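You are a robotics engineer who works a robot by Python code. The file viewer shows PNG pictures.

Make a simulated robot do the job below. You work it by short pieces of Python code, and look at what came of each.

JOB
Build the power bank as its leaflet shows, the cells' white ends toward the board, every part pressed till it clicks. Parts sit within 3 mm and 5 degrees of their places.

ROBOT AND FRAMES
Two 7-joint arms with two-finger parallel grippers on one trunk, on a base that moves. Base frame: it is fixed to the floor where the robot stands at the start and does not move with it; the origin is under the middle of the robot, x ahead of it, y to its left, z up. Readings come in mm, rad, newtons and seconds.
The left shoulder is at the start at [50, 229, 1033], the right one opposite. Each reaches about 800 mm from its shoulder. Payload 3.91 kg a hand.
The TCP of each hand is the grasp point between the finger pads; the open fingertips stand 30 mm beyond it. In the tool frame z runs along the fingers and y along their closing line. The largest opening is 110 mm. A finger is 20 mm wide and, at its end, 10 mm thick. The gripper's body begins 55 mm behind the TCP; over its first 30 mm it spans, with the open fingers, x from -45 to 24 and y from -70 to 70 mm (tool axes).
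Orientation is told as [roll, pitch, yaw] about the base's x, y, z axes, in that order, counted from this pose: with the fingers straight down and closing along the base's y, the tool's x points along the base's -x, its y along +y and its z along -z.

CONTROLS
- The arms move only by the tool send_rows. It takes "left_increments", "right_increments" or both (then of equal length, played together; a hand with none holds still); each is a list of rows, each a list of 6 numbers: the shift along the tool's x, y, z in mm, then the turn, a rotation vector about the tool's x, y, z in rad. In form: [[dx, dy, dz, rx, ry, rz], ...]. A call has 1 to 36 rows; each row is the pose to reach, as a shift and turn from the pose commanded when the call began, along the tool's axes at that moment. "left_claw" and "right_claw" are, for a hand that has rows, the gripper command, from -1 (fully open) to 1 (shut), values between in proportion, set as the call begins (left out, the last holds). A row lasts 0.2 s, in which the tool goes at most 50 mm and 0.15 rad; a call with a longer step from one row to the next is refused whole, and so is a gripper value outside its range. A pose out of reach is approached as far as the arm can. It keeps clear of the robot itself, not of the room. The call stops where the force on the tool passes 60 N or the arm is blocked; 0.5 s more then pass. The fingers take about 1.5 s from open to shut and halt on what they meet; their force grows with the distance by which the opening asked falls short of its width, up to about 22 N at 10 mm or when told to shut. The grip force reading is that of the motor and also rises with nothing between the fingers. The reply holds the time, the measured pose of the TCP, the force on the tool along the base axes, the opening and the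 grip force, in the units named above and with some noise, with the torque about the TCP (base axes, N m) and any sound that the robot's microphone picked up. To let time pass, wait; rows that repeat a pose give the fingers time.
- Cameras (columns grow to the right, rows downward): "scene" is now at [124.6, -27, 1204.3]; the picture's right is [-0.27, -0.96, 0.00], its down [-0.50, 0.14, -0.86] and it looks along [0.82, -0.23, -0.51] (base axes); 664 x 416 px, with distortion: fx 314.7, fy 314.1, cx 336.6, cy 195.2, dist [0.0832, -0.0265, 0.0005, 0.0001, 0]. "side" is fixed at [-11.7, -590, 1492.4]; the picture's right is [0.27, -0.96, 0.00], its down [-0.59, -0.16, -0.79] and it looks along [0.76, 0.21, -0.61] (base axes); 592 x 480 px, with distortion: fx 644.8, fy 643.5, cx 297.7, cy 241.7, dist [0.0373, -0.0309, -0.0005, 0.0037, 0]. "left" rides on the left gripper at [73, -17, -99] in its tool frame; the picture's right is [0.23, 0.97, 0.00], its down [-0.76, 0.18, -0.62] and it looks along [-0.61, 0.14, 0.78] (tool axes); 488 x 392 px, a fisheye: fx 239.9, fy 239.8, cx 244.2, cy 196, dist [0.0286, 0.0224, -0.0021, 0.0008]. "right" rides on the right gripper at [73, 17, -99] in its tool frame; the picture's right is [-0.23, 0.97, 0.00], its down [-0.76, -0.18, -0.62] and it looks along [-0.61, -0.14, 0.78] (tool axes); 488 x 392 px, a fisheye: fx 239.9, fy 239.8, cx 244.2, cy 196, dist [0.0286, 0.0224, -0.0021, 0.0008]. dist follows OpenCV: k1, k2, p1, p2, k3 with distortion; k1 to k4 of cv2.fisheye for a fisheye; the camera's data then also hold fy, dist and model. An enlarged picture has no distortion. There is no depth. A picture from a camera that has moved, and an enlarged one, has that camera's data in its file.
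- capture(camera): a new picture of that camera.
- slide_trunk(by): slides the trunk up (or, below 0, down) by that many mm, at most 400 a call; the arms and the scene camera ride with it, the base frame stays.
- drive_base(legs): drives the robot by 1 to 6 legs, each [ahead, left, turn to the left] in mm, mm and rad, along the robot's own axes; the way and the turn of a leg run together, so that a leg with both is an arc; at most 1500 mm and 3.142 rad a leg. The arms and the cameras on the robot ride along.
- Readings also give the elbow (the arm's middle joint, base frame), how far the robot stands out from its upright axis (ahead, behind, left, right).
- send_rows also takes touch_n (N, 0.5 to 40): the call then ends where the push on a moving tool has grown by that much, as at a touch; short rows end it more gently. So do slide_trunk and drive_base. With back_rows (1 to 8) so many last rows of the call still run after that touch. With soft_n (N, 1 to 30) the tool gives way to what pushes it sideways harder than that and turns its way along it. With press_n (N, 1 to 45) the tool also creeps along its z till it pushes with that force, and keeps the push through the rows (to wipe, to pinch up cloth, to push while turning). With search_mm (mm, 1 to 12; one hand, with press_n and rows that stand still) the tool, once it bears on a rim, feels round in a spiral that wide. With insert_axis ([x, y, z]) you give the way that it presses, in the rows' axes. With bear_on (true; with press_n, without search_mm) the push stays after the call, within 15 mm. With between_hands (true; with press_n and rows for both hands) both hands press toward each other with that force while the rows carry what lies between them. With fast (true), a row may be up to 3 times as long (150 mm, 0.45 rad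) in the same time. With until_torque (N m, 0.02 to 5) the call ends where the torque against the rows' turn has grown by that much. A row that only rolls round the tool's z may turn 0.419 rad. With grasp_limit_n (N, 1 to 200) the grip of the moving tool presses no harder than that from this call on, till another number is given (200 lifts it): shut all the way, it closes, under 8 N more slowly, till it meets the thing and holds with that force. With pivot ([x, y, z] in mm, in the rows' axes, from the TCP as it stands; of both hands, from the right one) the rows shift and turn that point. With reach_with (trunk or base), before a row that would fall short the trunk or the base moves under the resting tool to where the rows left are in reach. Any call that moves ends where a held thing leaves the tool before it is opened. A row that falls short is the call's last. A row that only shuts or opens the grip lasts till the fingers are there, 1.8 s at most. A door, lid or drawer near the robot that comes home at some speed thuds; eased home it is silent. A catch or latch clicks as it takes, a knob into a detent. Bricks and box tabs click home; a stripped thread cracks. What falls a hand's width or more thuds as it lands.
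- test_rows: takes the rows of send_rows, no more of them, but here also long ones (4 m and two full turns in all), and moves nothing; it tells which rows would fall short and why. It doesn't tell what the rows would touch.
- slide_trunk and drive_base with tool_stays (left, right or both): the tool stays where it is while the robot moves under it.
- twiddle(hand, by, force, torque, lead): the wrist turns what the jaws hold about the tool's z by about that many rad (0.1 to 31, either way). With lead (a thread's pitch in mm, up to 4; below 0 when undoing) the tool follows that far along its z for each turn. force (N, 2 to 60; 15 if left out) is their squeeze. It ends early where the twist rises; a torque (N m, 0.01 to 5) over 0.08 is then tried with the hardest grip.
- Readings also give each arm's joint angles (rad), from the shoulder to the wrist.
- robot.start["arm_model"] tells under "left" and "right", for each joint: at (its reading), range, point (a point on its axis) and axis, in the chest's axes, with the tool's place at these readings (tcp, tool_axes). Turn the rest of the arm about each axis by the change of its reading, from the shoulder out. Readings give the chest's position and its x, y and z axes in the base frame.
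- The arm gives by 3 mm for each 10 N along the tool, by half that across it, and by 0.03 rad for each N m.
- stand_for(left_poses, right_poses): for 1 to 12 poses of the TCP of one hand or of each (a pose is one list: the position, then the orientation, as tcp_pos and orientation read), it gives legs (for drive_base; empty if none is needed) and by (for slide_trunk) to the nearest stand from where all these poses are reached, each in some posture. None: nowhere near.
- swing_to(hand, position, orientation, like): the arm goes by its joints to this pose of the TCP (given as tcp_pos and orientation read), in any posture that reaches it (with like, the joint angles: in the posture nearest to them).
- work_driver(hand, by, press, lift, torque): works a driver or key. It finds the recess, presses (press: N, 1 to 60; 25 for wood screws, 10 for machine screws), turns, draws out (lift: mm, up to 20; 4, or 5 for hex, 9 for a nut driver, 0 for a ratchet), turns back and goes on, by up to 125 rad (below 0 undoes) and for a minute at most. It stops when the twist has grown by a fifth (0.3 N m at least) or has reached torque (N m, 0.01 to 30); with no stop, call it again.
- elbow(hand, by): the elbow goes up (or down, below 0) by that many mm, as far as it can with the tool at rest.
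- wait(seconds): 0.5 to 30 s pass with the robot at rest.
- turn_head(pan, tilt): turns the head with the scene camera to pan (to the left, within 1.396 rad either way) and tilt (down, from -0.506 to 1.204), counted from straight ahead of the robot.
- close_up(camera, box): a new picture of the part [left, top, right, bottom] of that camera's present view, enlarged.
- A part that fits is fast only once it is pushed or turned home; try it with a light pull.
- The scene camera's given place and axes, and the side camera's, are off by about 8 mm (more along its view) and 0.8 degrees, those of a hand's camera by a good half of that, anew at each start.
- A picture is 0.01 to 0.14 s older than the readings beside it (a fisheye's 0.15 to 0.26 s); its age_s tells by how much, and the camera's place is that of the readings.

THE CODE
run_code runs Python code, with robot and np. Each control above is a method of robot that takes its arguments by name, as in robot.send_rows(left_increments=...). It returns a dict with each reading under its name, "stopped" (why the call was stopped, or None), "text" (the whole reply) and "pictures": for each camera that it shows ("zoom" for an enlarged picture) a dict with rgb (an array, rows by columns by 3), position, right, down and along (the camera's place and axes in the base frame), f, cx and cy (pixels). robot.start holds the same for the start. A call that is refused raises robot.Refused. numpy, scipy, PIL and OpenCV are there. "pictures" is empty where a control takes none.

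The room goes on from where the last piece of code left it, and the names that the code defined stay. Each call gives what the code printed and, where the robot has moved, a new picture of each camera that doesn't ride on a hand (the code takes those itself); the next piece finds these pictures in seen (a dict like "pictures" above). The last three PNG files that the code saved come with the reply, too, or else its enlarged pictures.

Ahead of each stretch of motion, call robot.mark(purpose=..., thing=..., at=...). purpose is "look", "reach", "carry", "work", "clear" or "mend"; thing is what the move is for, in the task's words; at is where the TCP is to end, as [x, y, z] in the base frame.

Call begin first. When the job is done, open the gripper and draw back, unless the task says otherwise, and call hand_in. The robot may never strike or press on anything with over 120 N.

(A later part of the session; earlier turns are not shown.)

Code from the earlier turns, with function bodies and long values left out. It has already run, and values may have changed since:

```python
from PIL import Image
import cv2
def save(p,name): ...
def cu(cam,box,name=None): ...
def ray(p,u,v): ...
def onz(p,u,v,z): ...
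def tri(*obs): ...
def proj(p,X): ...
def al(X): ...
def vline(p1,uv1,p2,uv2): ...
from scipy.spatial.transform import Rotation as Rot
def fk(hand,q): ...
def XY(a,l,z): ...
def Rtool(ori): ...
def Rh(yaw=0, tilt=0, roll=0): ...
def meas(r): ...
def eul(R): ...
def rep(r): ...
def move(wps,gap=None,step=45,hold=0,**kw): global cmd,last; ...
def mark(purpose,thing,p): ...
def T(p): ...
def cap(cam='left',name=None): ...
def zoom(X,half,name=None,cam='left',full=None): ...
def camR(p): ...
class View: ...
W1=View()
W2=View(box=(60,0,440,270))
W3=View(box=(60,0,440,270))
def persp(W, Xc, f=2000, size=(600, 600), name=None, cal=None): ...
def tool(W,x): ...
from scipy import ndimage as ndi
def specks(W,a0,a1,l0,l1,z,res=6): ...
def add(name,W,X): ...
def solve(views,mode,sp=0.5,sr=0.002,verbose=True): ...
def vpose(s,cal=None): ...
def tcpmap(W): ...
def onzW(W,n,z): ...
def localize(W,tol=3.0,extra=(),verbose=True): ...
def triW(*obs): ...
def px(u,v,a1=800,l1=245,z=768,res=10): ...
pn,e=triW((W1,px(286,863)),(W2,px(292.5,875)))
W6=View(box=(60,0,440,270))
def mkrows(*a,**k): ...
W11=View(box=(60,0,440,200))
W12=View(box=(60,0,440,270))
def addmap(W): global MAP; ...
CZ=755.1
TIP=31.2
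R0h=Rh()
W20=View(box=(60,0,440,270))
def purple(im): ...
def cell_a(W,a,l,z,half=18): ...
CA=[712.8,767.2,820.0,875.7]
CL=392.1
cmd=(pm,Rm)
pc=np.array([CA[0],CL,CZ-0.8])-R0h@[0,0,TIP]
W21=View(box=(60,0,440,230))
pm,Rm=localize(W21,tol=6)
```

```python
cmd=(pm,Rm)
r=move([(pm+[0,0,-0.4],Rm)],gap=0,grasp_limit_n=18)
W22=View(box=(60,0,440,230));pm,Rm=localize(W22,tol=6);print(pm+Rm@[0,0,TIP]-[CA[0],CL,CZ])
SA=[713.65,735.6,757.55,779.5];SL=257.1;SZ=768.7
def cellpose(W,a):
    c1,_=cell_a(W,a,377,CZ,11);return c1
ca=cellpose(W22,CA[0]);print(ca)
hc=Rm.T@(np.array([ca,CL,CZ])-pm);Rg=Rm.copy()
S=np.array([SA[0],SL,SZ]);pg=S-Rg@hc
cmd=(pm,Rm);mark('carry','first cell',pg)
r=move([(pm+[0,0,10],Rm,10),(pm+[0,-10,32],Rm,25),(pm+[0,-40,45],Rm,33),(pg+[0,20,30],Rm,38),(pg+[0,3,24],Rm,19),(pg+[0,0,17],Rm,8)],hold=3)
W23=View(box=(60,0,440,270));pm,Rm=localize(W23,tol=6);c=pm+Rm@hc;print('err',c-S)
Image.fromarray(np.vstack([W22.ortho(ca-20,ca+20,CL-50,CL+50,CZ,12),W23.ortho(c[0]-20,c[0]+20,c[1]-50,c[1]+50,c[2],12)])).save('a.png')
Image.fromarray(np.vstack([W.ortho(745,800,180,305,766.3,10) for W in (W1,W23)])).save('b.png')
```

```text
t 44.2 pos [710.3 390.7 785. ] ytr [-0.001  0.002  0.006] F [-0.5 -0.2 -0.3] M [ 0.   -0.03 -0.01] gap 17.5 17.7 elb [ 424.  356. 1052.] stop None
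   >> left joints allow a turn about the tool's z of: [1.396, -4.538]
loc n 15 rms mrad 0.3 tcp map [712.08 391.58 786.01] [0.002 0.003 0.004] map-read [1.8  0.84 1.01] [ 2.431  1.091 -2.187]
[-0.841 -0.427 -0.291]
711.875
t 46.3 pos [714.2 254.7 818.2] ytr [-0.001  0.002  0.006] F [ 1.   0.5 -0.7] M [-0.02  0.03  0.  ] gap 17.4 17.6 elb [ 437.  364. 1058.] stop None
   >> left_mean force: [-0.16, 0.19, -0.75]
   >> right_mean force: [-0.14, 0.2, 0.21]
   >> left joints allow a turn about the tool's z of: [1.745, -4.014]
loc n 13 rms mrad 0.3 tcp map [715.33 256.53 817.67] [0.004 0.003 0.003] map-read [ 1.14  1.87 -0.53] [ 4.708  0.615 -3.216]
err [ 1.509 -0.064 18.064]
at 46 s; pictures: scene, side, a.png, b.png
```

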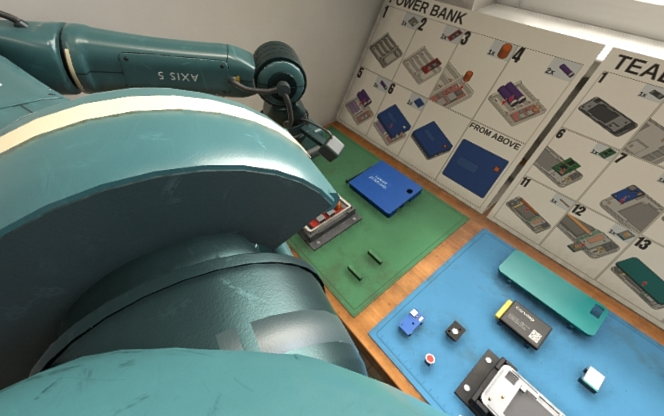

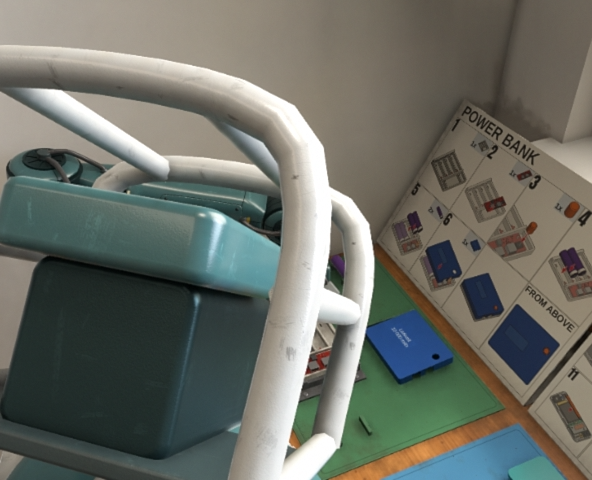

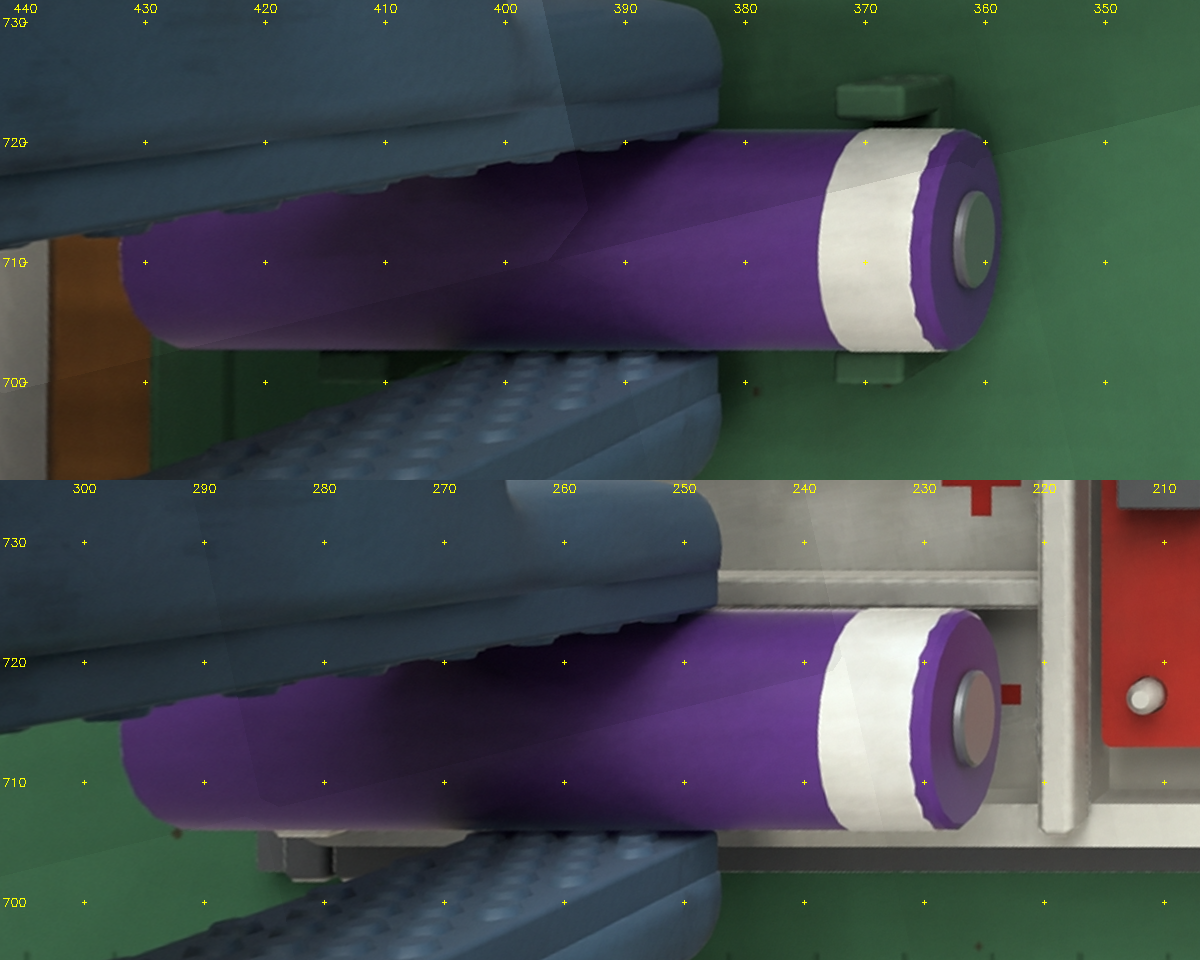

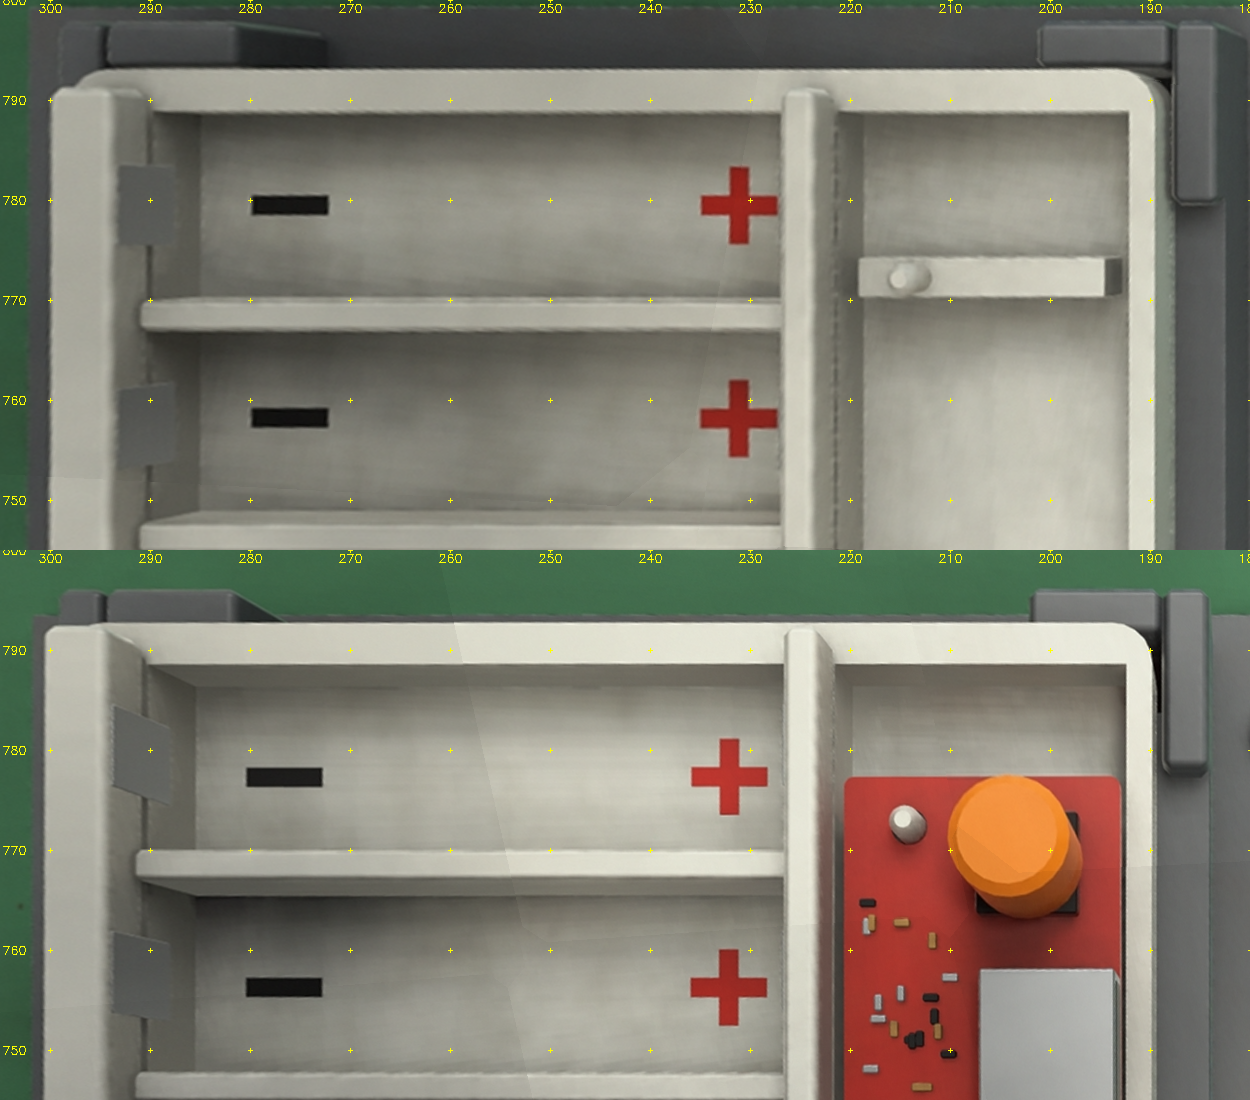

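```python
def blob(W,X,kind,half=6,res=20):
    im=W.ortho(X[0]-half,X[0]+half,X[1]-half,X[1]+half,X[2],res,grid=False).astype(float)
    if kind=='red': m=im[...,0]>1.6*im[...,1]
    else: m=im.sum(2)<0.5*np.median(im.sum(2))
    lab,n=ndi.label(m)
    if n==0: return None
    i=np.argmax(ndi.sum(m,lab,range(1,n+1)))+1;cy,cx=ndi.center_of_mass(lab==i)
    return np.array([X[0]+half-cy/res,X[1]+half-cx/res,(lab==i).sum()/res**2])
for W in (W1,W2,W3,W6,W23):
    print([blob(W,[SA[i],234,759.7],'red').round(2) for i in (2,3)],[blob(W,[SA[i],280.3,759.7],'k').round(2) for i in (2,3)])
def cell_ends(W,c):
    # l of the cell's features along its top/bottom line, assuming the centre height c[2]
    o=W.pose()[0]
    top=W.ortho(c[0]-1.5,c[0]+0.5,c[1]-40,c[1]+40,c[2]+8.95,20,grid=False).astype(float).mean(0);L=c[1]+40-np.arange(len(top))/20
    s=top[:,2]-top[:,1];k=np.where(s>3)[0];rear=L[k[0]]
    w=np.where((top.min(1)>0.6*top.min(1)[(L<c[1]-20)&(L>c[1]-30)].max())&(L<c[1]-18)&(L>c[1]-27))[0];band=L[w[0]]
    bot=W.ortho(c[0]-1,c[0]+1,c[1]-40,c[1]+40,c[2]-8.95,20,grid=False).astype(float).mean(0)
    k=np.where((bot[:,2]-bot[:,1]>8)&(L>c[1]-35))[0];front=L[k[-1]]
    return np.array([front,band,rear])-c[1]
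print(cell_ends(W20,[CA[0],CL,CZ]),cell_ends(W21,[CA[0],CL,CZ]),cell_ends(W22,[ca,CL,CZ]),cell_ends(W23,c))
Image.fromarray(np.hstack([np.vstack([W.ortho(765,795,l0,l0+25,772.6,16) for W in (W1,W3,W23)]) for l0 in (278,212)])).save('a.png')
```

```text
[array([757.52, 234.03,  27.34]), array([779.49, 233.98,  27.29])] [array([757.6 , 280.32,  14.94]), array([779.51, 280.3 ,  14.67])]
[array([757.58, 233.98,  27.51]), array([779.53, 233.97,  27.6 ])] [array([757.63, 280.36,  14.98]), array([779.49, 280.39,  15.17])]
[array([757.25, 234.05,  24.38]), array([779.53, 234.02,  27.22])] [array([757.66, 280.38,  15.16]), array([779.58, 280.36,  14.92])]
[array([757.66, 231.92,  78.84]), array([777.18, 232.12,  50.58])] [array([757.53, 280.36,  15.08]), array([779.43, 280.32,  15.16])]
[array([757.13, 234.39,  27.62]), array([779.12, 234.33,  27.56])] [array([757.14, 280.81,  15.13]), array([779.05, 280.76,  15.27])]
[-30.95 -22.65  31.55] [-31.   -22.7   31.55] [-30.45 -22.15  32.1 ] [-30.5 -22.1  32.1]
at 46 s; pictures: a.png
```

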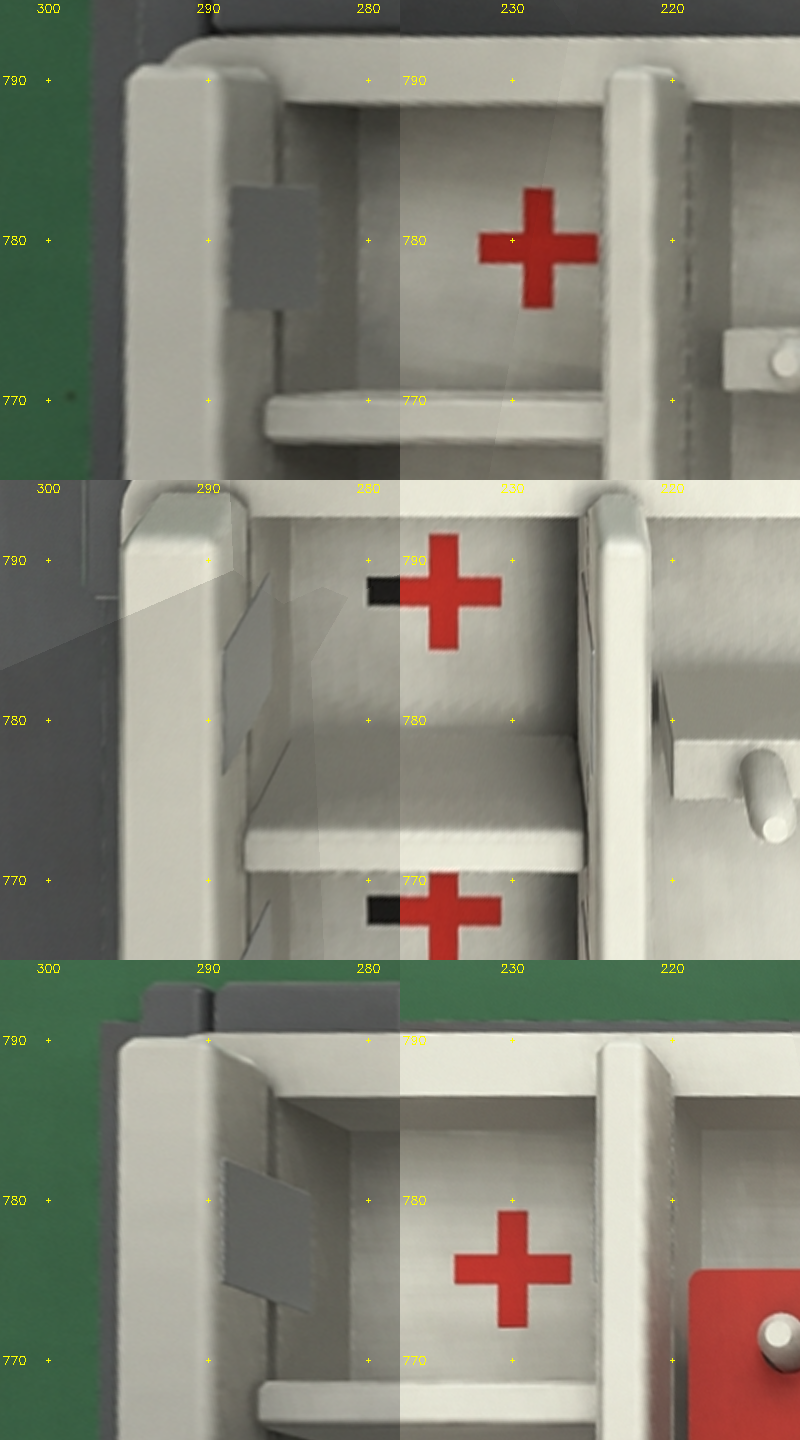

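```python
REF=np.array([-31.0,-22.68,31.55])
hc=Rm.T@(c+[0,0.55,0]-pm);S=np.array([SA[0]-0.4,257.5,SZ])
cmd=(pm,Rm);e=pm+Rm@hc-S
r=move([(pm-e+[0,0,14],Rm,3)],hold=3)
W24=View(box=(60,0,440,230));pm,Rm=localize(W24,tol=6);c=pm+Rm@hc;print('err',c-S,cell_ends(W24,c)-REF)
print([blob(W24,[SA[i],234,759.7],'red').round(2) for i in (2,3)],[blob(W24,[SA[i],280.3,759.7],'k').round(2) for i in (2,3)])
W24.ortho(690,750,205,305,c[2],10,name='a.png');
```

```text
t 47.4 pos [711.  255.7 812.7] ytr [-0.001  0.002  0.006] F [-1.1 -0.7 -0.3] M [ 0.02 -0.01 -0.01] gap 17.4 18.0 elb [ 438.  363. 1061.] stop None
   >> left_mean force: [0.13, -0.08, -0.31]
   >> right_mean force: [-0.12, -0.16, -0.2]
   >> left joints allow a turn about the tool's z of: [1.745, -4.014]
loc n 14 rms mrad 0.23 tcp map [713.52 258.03 812.7 ] [0.003 0.001 0.002] map-read [ 2.49  2.34 -0.  ] [ 4.094 -0.642 -4.307]
err [ 0.135  1.548 13.088] [-0.1   0.03 -0.05]
[array([757.12, 234.37,  27.53]), array([779.03, 234.4 ,  27.46])] [array([757.14, 280.74,  15.4 ]), array([779.05, 280.68,  15.2 ])]
at 47 s; pictures: scene, side, a.png
```

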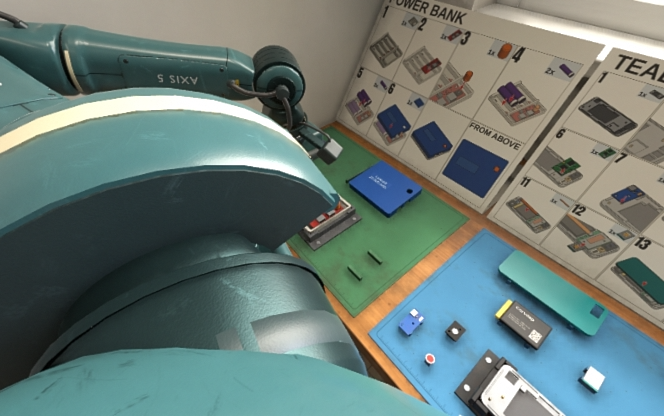

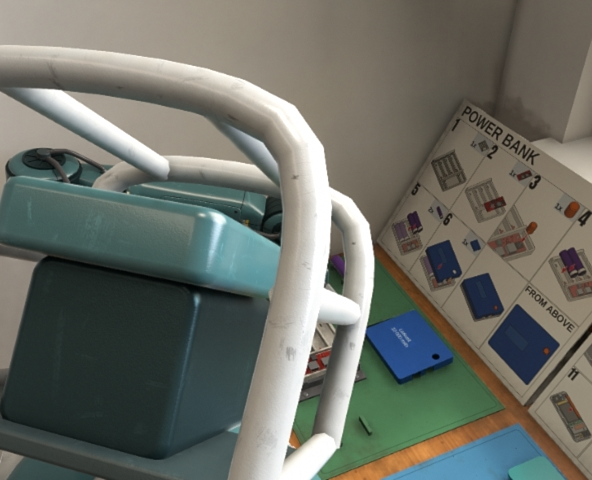

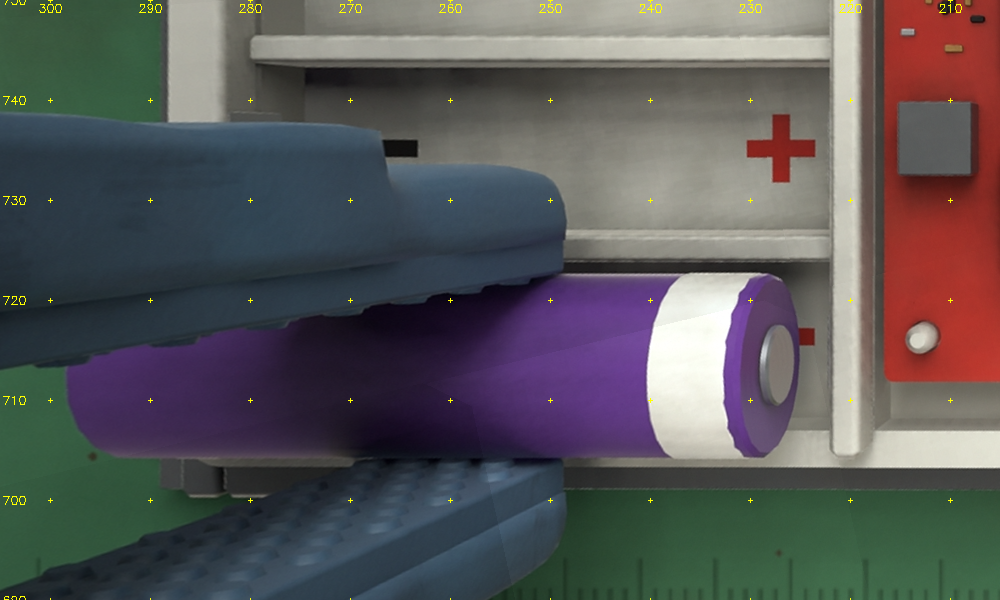

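```python
cmd=(pm,Rm);e=pm+Rm@hc-S
r=move([(pm+[-e[0],-e[1]-0.2,0],Rm,2),(pm+[-e[0],-e[1]-0.2,-3.5],Rm,1.2)],hold=3,touch_n=4)
W25=View(box=(60,0,440,230));pm,Rm=localize(W25,tol=6);c=pm+Rm@hc;print('err',c-S,cell_ends(W25,c)-REF)
W25.ortho(690,750,205,305,c[2],10,name='a.png');
```

```text
t 49.0 pos [710.8 254.  808.9] ytr [-0.001  0.002  0.006] F [ 0.5 -0.  -0.4] M [-0.01 -0.03 -0.04] gap 17.4 17.7 elb [ 439.  365. 1060.] stop None
   >> left_mean force: [0.06, 0.19, -0.7]
   >> right_mean force: [-0.15, 0.21, 0.32]
   >> left joints allow a turn about the tool's z of: [1.745, -4.014]
loc n 14 rms mrad 0.31 tcp map [713.23 256.41 809.24] [0.003 0.003 0.003] map-read [2.38 2.38 0.34] [ 4.293  1.45  -3.195]
err [-0.19  -0.007  9.629] [-0.9  -0.02  0.  ]
at 49 s; pictures: scene, side, a.png
```

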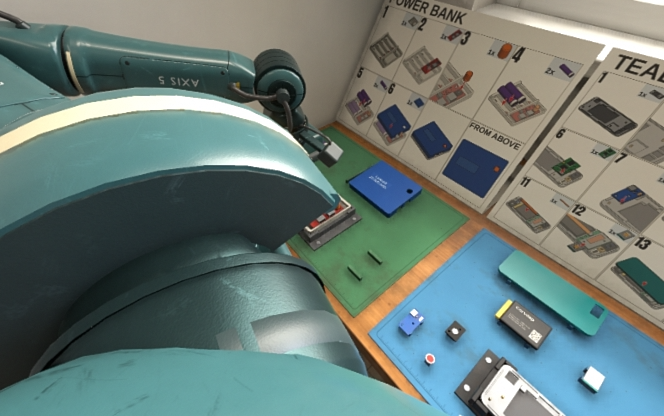

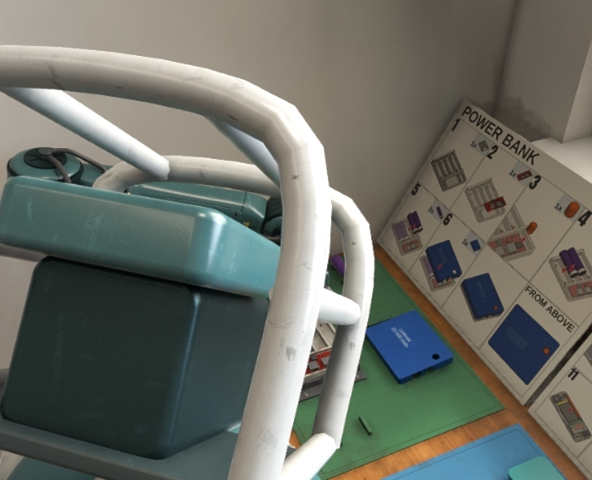

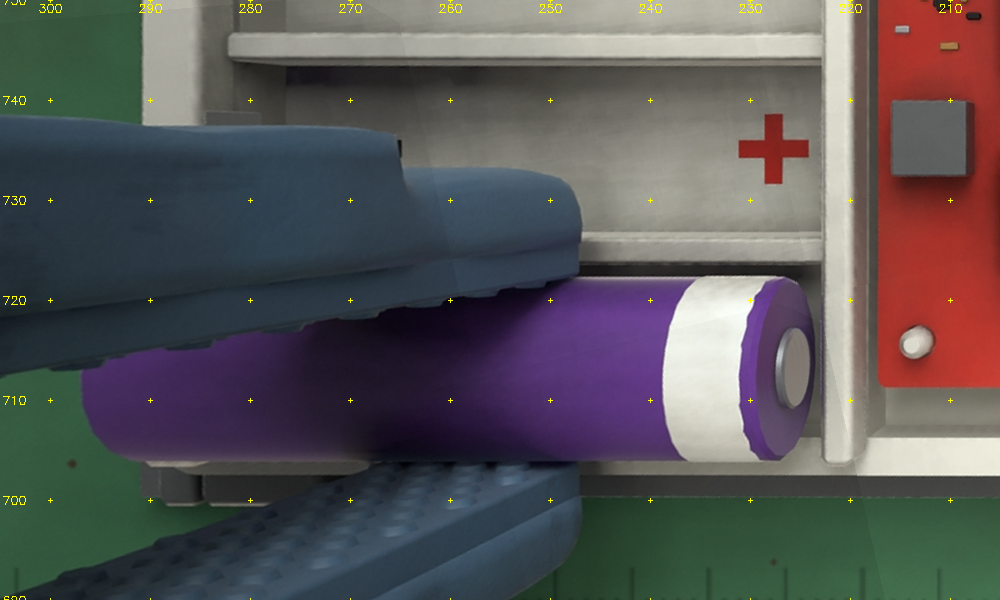

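```python
cmd=(pm,Rm);mark('work','first cell',pm-[0,0,9.6])
r=move([(pm+[0.1,0,-6],Rm,2),(pm+[0.1,0,-14],Rm,1.0)],touch_n=10)
W26=View(box=(60,0,440,230));pm,Rm=localize(W26,tol=6);c=pm+Rm@hc;print('err',c-S,cell_ends(W26,c)-REF)
W26.ortho(690,750,205,305,c[2],10,name='a.png');
```

```text
t 51.9 pos [711.4 253.1 801.6] ytr [-0.001  0.002  0.004] F [ 0.7 -0.4  0.8] M [ 0.04 -0.07  0.03] gap 17.4 17.6 elb [ 441.  365. 1062.] stop stopped in row 12 (left hand): the force on the tool changed by as much as was asked; the commanded pose now lies on the row's line, as far along as the tool got
   >> left joints allow a turn about the tool's z of: [1.745, -4.014]
   >> heard: snap
   >> stopped in row 12 (left hand): the force on the tool changed by as much as was asked; the commanded pose now lies on the row's line, as far along as the tool got
loc n 14 rms mrad 0.22 tcp map [713.87 255.75 800.53] [0.004 0.003 0.001] map-read [ 2.5   2.66 -1.07] [ 4.343  1.203 -3.13 ]
err [ 0.505 -0.674  0.917] [ 4.1  -0.02  0.05]
at 52 s; pictures: scene, side, a.png
```

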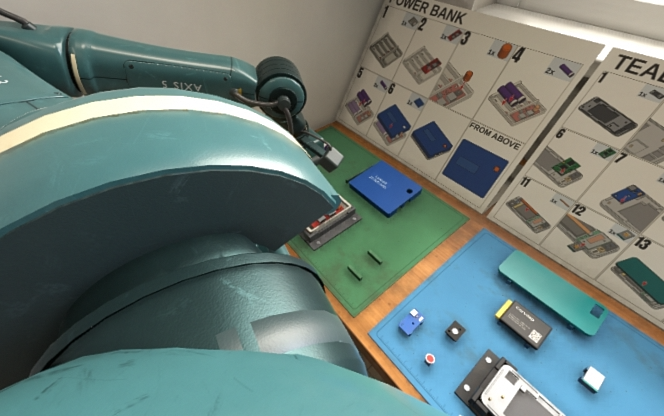

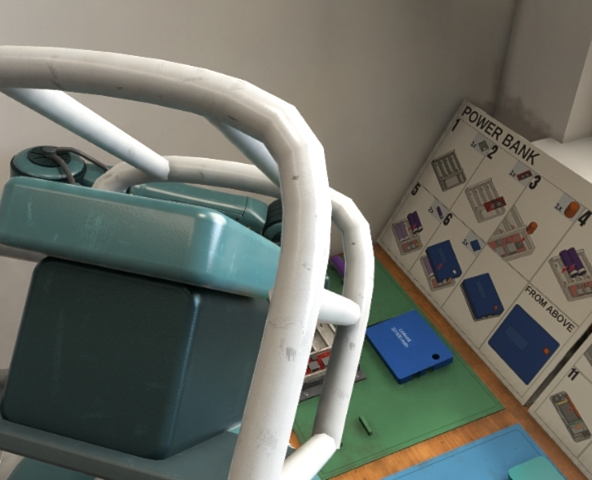

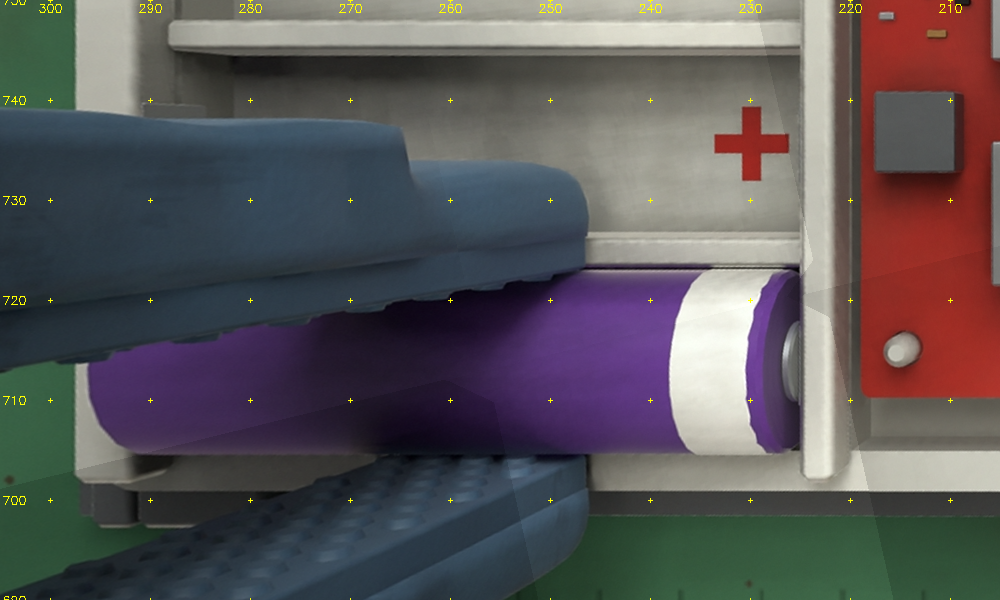

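```python
print([blob(W26,[SA[i],234,759.7],'red').round(2) for i in (1,2,3)],[blob(W26,[SA[i],280.3,759.7],'k').round(2) for i in (2,3)])
cmd=(pm,Rm);p26=pm.copy()
r=move([(pm+[0,0,1.5],Rm)],hold=3)
W27=View(box=(60,0,440,230));pm,Rm=localize(W27,tol=6);c=pm+Rm@hc;print('err',c-S,cell_ends(W27,c)-REF)
# same pixels in both pictures: does the tray move with the hand?
U,Vv=np.meshgrid(np.linspace(-0.35,0.3,650),np.linspace(-0.65,0.15,800));n=np.stack([U,Vv],-1)
Image.fromarray(np.hstack([W26.sample(n),W27.sample(n)])).save('a.png')
def shift(Wa,Wb,X,h=0.04):
    n0=Wa.norm(X);U,Vv=np.meshgrid(np.linspace(-h,h,160),np.linspace(-h,h,160));n=np.stack([U,Vv],-1)+n0
    a,b=[cv2.cvtColor(W.sample(n),cv2.COLOR_RGB2GRAY).astype(np.float32) for W in (Wa,Wb)]
    m=cv2.matchTemplate(b,a[30:-30,30:-30],cv2.TM_CCOEFF_NORMED);_,v,_,loc=cv2.minMaxLoc(m)
    return (np.array(loc)-30)*2*h/160*np.linalg.norm(X-Wa.pose()[0]),round(v,2)
print('peg',shift(W26,W27,pn),'jig',shift(W26,W27,np.array([699,199,763.])))
```

```text
[array([735.69, 233.63,  27.99]), array([757.66, 233.62,  27.81]), array([779.55, 233.65,  27.42])] [array([757.61, 280.06,  15.25]), array([779.53, 280.03,  15.46])]
t 52.7 pos [712.7 254.4 800.7] ytr [-0.001  0.002  0.006] F [-0.2  0.3 -1.6] M [-0.02  0.01 -0.01] gap 17.4 17.5 elb [ 441.  365. 1062.] stop None
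   >> left_mean force: [0.52, -1.07, -1.4]
   >> right_mean force: [0.38, 0.19, 0.4]
   >> left joints allow a turn about the tool's z of: [1.745, -4.014]
loc n 13 rms mrad 0.19 tcp map [713.5  256.29 801.44] [0.003 0.002 0.003] map-read [0.77 1.86 0.74] [ 3.727  0.495 -3.435]
err [ 0.086 -0.151  1.836] [4.1  0.03 0.05]
peg (array([0., 0.]), 1.0) jig (array([ 0.144, -0.289]), 1.0)
at 53 s; pictures: scene, side, a.png
```

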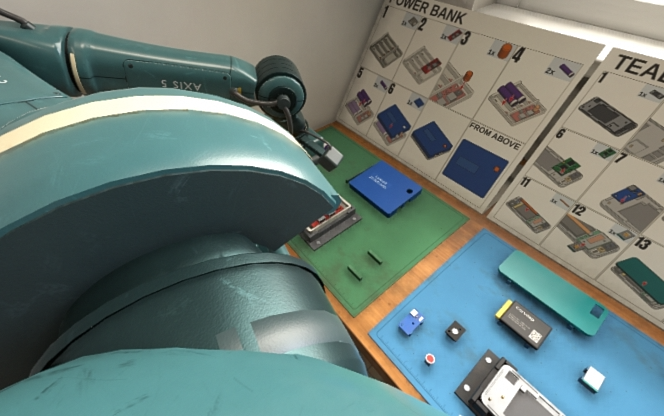

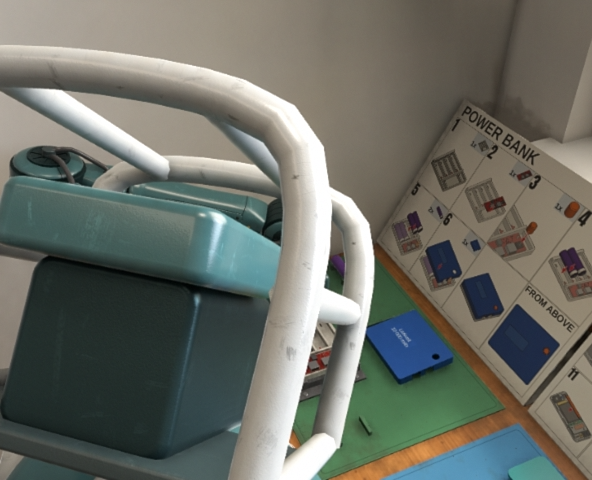

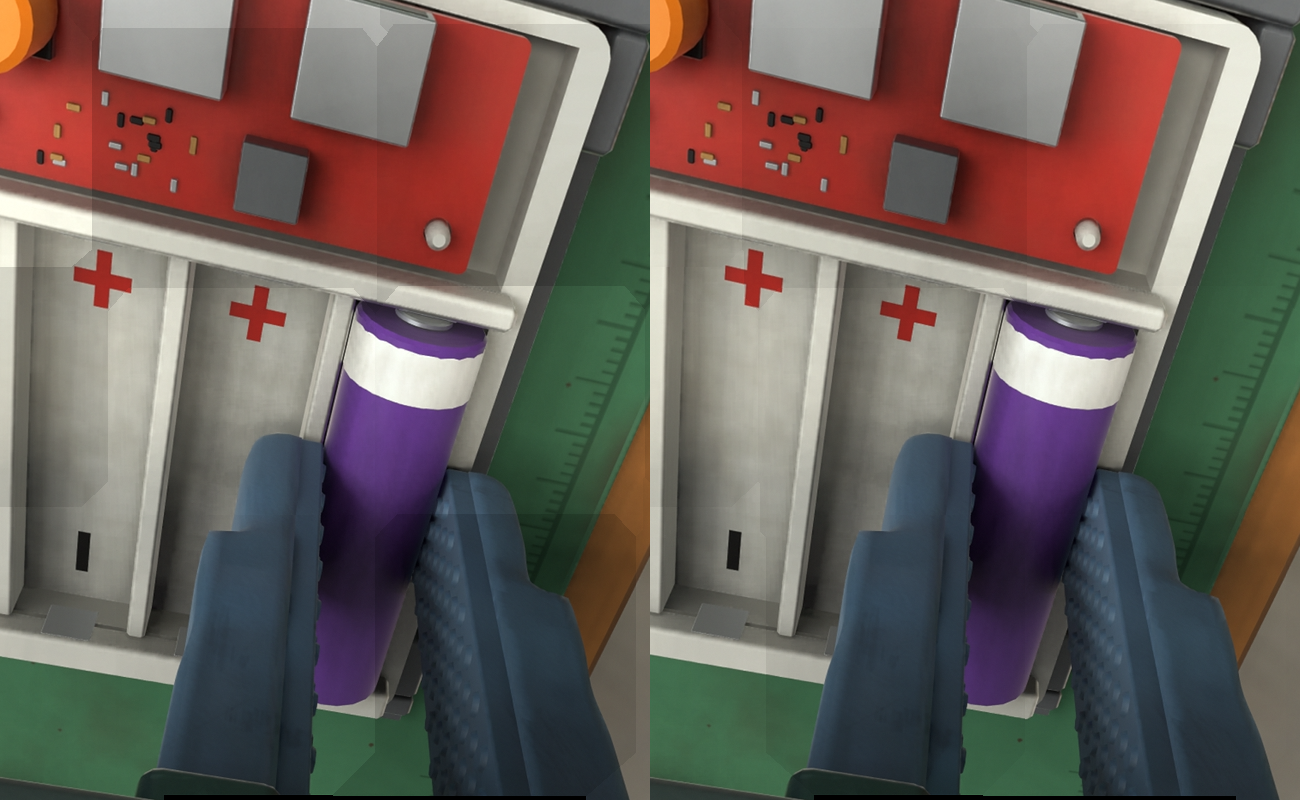

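```python
SZ=769.6
def look(box=(60,0,440,230)):
    global pm,Rm,cmd,WL
    WL=View(box=box);pm,Rm=localize(WL,tol=6);cmd=(pm,Rm);return WL
cmd=(pm,Rm)
mark('clear','first cell',pm+[0,0,16])
r=move([(pm+[0.1,-0.2,-1.1],Rm)],gap=27,hold=1)
def over_cell(i,name,lift=16):
    pc=np.array([CA[i],CL,CZ-0.6+TIP]);p0,R0_=cmd
    mark('reach',name,pc)
    mid=p0+(pc-p0)*0.2;mid[2]=826;mid2=p0+(pc-p0)*0.8;mid2[2]=822
    move([(p0+[0,0,lift],R0_,16),(mid,R0h,32),(mid2,R0h,45),(pc+[0,-2,22],R0h,34),(pc+[0,0,12],R0h,11)],gap=30,hold=3)
    look();print('err',pm-pc)
    move([(np.array([CA[i],CL,CZ-0.6])-Rm@[0,0,TIP],Rm,7)],hold=3)
    W=look();print('tip',pm+Rm@[0,0,TIP]-[CA[i],CL,CZ],cell_ends(W,[CA[i],CL,CZ])-REF)
    W.ortho(CA[i]-30,CA[i]+30,345,440,CZ,10,name='a.png')
over_cell(1,'second cell')
```

```text
t 53.4 pos [710.8 254.5 799.7] ytr [-0.001  0.002  0.006] F [-0.3 -0.3  0.4] M [0.01 0.   0.02] gap 27.1 0.1 elb [ 441.  363. 1061.] stop None
   >> left joints allow a turn about the tool's z of: [1.745, -4.014]
t 55.3 pos [767.7 388.3 795.1] ytr [-0.001  0.002  0.006] F [0.1 0.  0.3] M [ 0.01  0.01 -0.01] gap 30.3 0.0 elb [ 476.  369. 1050.] stop None
   >> left_mean force: [-0.31, 0.19, -0.29]
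   >> right_mean force: [0.24, 0.21, 0.16]
   >> left joints allow a turn about the tool's z of: [1.396, -4.538]
loc n 15 rms mrad 0.29 tcp map [768.3  390.18 795.56] [0.002 0.    0.004] map-read [0.55 1.84 0.46] [ 2.311 -1.692 -1.676]
err [ 1.1   -1.919  9.855]
t 56.4 pos [766.3 393.2 786.1] ytr [-0.001  0.002  0.006] F [ 0.4  0.2 -0.1] M [-0.02  0.01  0.02] gap 30.3 0.1 elb [ 478.  372. 1052.] stop None
   >> left_mean force: [-0.21, 0.35, -0.03]
   >> right_mean force: [-0.18, 0.12, -0.07]
   >> left joints allow a turn about the tool's z of: [1.396, -4.538]
loc n 14 rms mrad 0.3 tcp map [766.26 393.08 786.84] [0.002 0.002 0.004] map-read [ 0.01 -0.08  0.74] [ 2.698 -0.142 -1.839]
tip [-1.066  1.037  0.538] [-0.1  -0.17 -0.35]
at 56 s; pictures: scene, side, a.png
```

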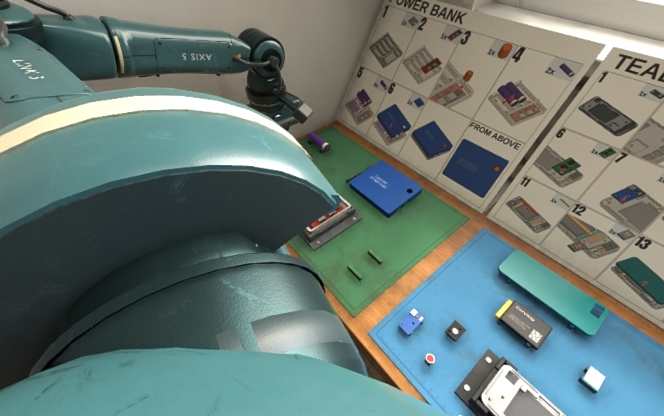

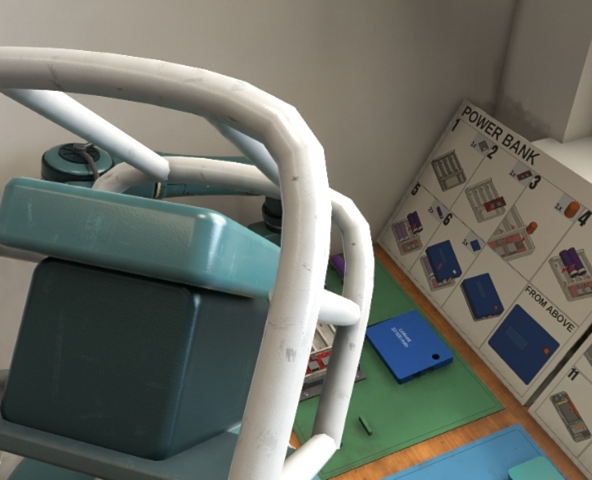

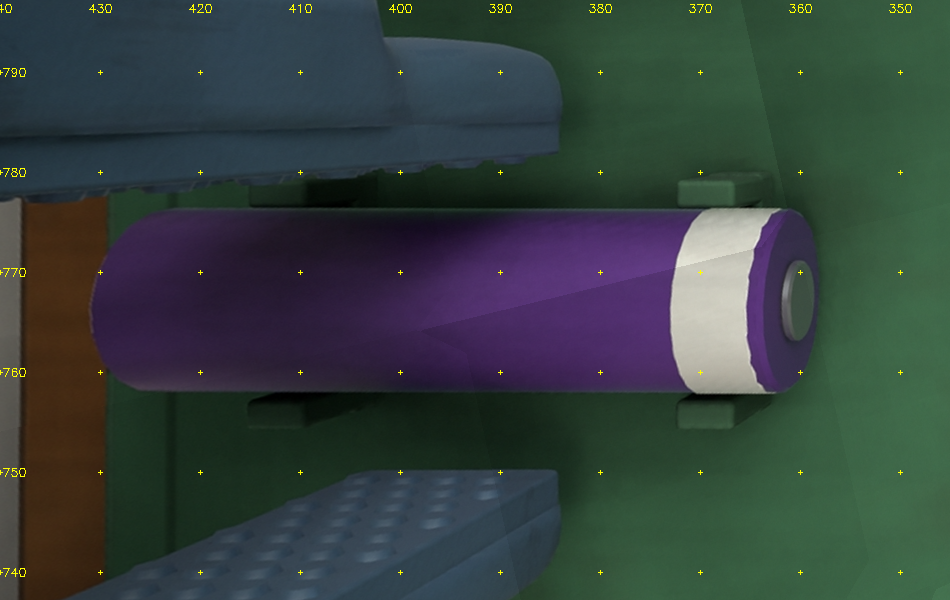

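```python
def grip_cell(i):
    global hc,Wg,Rgr
    e=pm+Rm@[0,0,TIP]-[CA[i],CL,CZ-0.7]
    move([(pm-[e[0]*0.5,0,e[2]],Rm)],gap=23)
    move([cmd],gap=0,grasp_limit_n=18)
    Wg=look();ca=cellpose(Wg,CA[i]);d=cell_ends(Wg,[ca,CL,CZ])-REF
    print('tip',pm+Rm@[0,0,TIP]-[ca,CL,CZ],d)
    hc=Rm.T@(np.array([ca,CL+d.mean(),CZ])-pm);Rgr=Rm.copy()
    Wg.ortho(CA[i]-30,CA[i]+30,345,440,CZ,10,name='a.png')
grip_cell(1)
```

```text
t 57.0 pos [765.9 392.2 785.3] ytr [-0.001  0.002  0.006] F [0.3 0.5 0.4] M [-0.01 -0.03  0.  ] gap 23.2 0.0 elb [ 478.  372. 1052.] stop None
   >> left joints allow a turn about the tool's z of: [1.396, -4.538]
t 57.8 pos [765.9 392.2 785.3] ytr [-0.001  0.002  0.006] F [ 0.2 -0.2 -0.3] M [-0.02 -0.02 -0.03] gap 17.3 18.6 elb [ 478.  372. 1052.] stop None
   >> left_mean force: [-0.04, -0.01, -0.02]
   >> right_mean force: [-0.07, -0.08, 0.13]
   >> left joints allow a turn about the tool's z of: [1.396, -4.538]
loc n 14 rms mrad 0.31 tcp map [766.32 393.   785.74] [0.002 0.002 0.004] map-read [0.46 0.81 0.44] [ 2.587 -0.367 -1.767]
tip [ 0.014  0.954 -0.559] [-0.15 -0.22 -0.4 ]
at 58 s; pictures: scene, side, a.png
```

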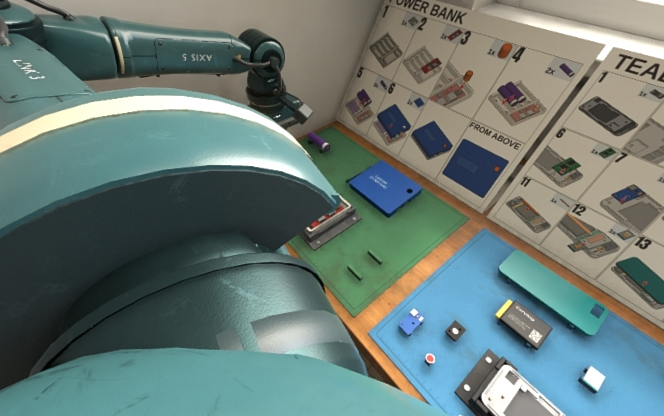

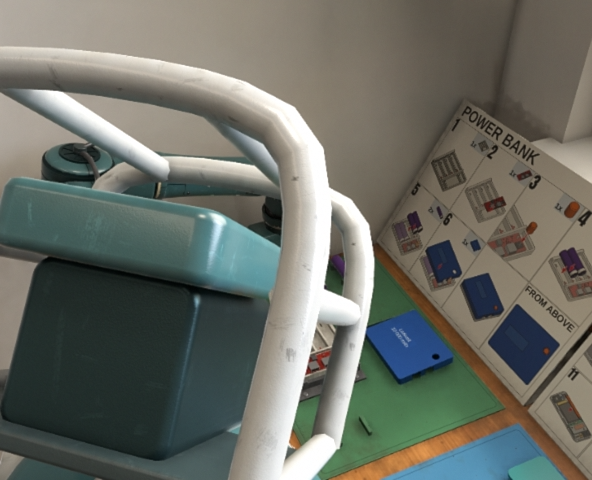

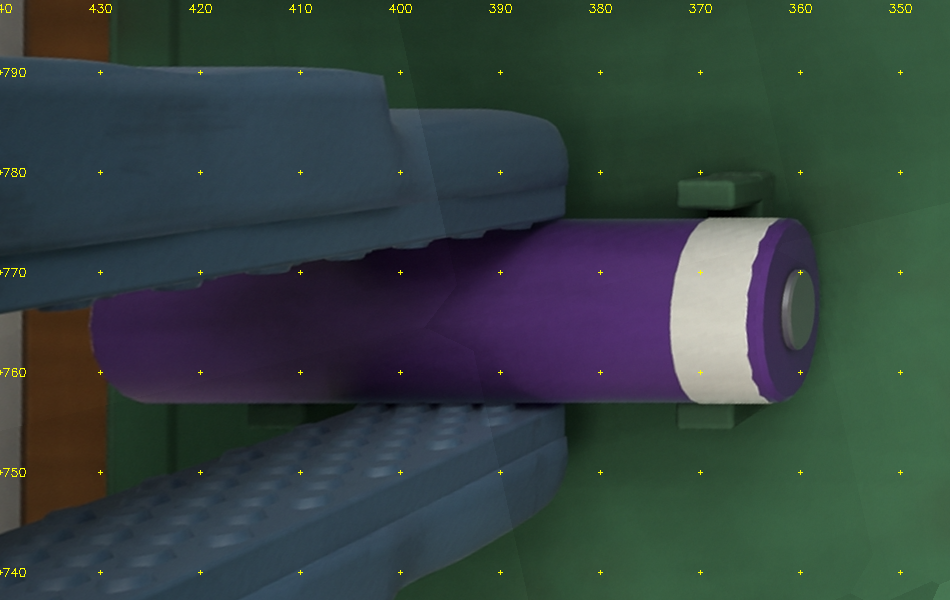

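```python
def gray(im): return cv2.cvtColor(im,cv2.COLOR_RGB2GRAY).astype(np.float32)
TB=gray(W26.ortho(744,766,208,218.5,768.4,20,grid=False))
def tray_off(W):
    b=gray(W.ortho(741,769,205,221.5,768.4,20,grid=False))
    m=cv2.matchTemplate(b,TB,cv2.TM_CCOEFF_NORMED);_,v,_,loc=cv2.minMaxLoc(m)
    return np.array([0.08-(loc[1]-60)/20,-0.31-(loc[0]-60)/20,0]),round(v,2)
print(tray_off(W23),tray_off(W11))
def inhand(W):
    pg_,Rg_=tcpmap(Wg);c0=pg_+Rg_@hc
    return shift(Wg,W,c0+[0,-28,5],0.05)
def cell_err(i):
    global S,e
    W=look();off,v=tray_off(W);S=np.array([SA[i],257.15,SZ])+off;e=pm+Rm@hc-S
    ax=Rm@Rgr.T@[0,1,0]
    print('tray',off,v,'err',e,'axis',ax,'inhand',inhand(W))
    W.ortho(695,800,185,305,(S+e)[2],9,name='a.png')
def carry_cell(i,name):
    Rg=Rot.from_euler('y',0.30).as_matrix()@Rgr
    S=np.array([SA[i],257.15,SZ]);c0=pm+Rm@hc;Rmid=Rot.from_euler('y',0.1).as_matrix()@Rgr
    mark('carry',name,S+[0,0,3]-Rg@hc)
    d=(S-c0)*[1,1,0];u=d/np.linalg.norm(d)
    cs=[(c0+[0,0,11],Rgr,11),(c0+u*8+[0,0,32],Rgr,25),(c0+u*38+[0,0,46],Rmid,35),(S-u*20+[0,0,32],Rg,38),(S-u*2+[0,0,27],Rg,20),(S+[0,0,16],Rg,6)]
    move([(c-R@hc,R,s) for c,R,s in cs],hold=3)
    cell_err(i)
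carry_cell(1,'second cell')
```

```text
(array([-0.47,  0.44,  0.  ]), 0.9) (array([-0.52, -0.21,  0.  ]), 0.65)
t 60.3 pos [743.3 257.5 815.7] ytr [ 0.    -0.005  0.306] F [ 0.1 -0.7 -0.5] M [0.   0.04 0.01] gap 17.3 18.3 elb [ 529.  376. 1050.] stop None
   >> left_mean force: [0.19, -0.01, -0.19]
   >> right_mean force: [0.02, 0.15, 0.25]
   >> left joints allow a turn about the tool's z of: [1.92, -4.014]
loc n 13 rms mrad 0.14 tcp map [745.17 259.26 815.69] [ 0.003 -0.002  0.303] map-read [ 1.84  1.75 -0.01] [ 2.413  3.155 -2.788]
tray [-0.27  0.19  0.  ] 0.78 err [ 0.675  0.635 16.86 ] axis [-0.001  1.    -0.004] inhand (array([0.085, 0.   ]), 1.0)
at 60 s; pictures: scene, side, a.png
```

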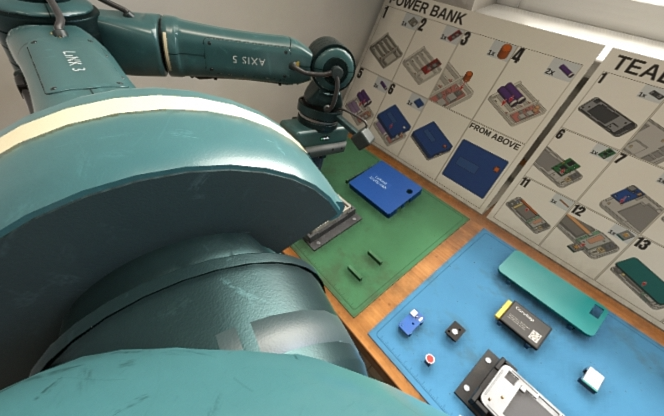

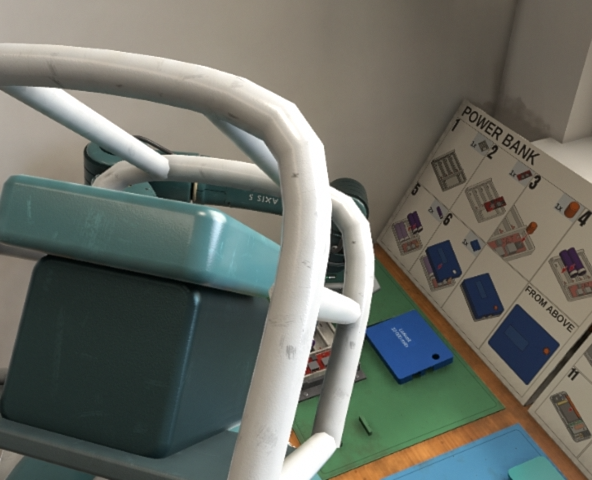

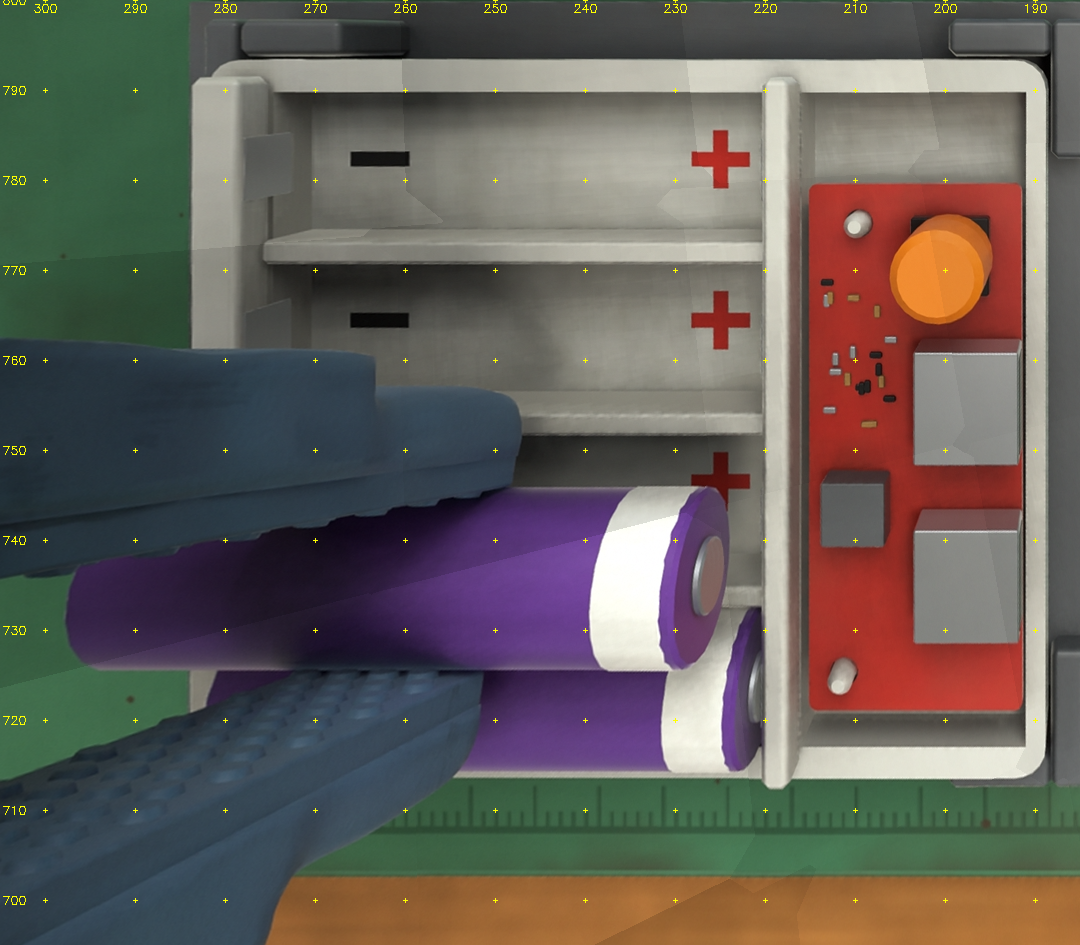

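```python
print([blob(WL,[SA[i],234,759.7],'red').round(2) for i in (2,3)],[blob(WL,[SA[i],280.3,759.7],'k').round(2) for i in (2,3)])
r=move([(pm-e*[0.7,0.7,1]+[0,0,13],Rm,2.2)],hold=3)
cell_err(1)
```

```text
[array([757.46, 234.12,  27.76]), array([779.33, 234.13,  27.6 ])] [array([757.45, 280.54,  15.33]), array([779.37, 280.45,  15.51])]
t 61.4 pos [741.9 256.5 812.4] ytr [ 0.    -0.005  0.306] F [ 0.2  0.7 -0.6] M [-0.01 -0.01 -0.06] gap 17.3 18.7 elb [ 527.  372. 1052.] stop None
   >> left_mean force: [-0.09, 0.09, -0.22]
   >> right_mean force: [-0.4, -0.39, -0.17]
   >> left joints allow a turn about the tool's z of: [1.92, -4.014]
loc n 13 rms mrad 0.16 tcp map [743.65 259.52 812.33] [ 0.002 -0.002  0.303] map-read [ 1.78  3.   -0.07] [ 1.97   3.228 -2.586]
tray [-0.27  0.19  0.  ] 0.79 err [-0.853  0.897 13.498] axis [-0.001  1.    -0.004] inhand (array([0.085, 0.   ]), 1.0)
at 61 s; pictures: scene, side, a.png
```

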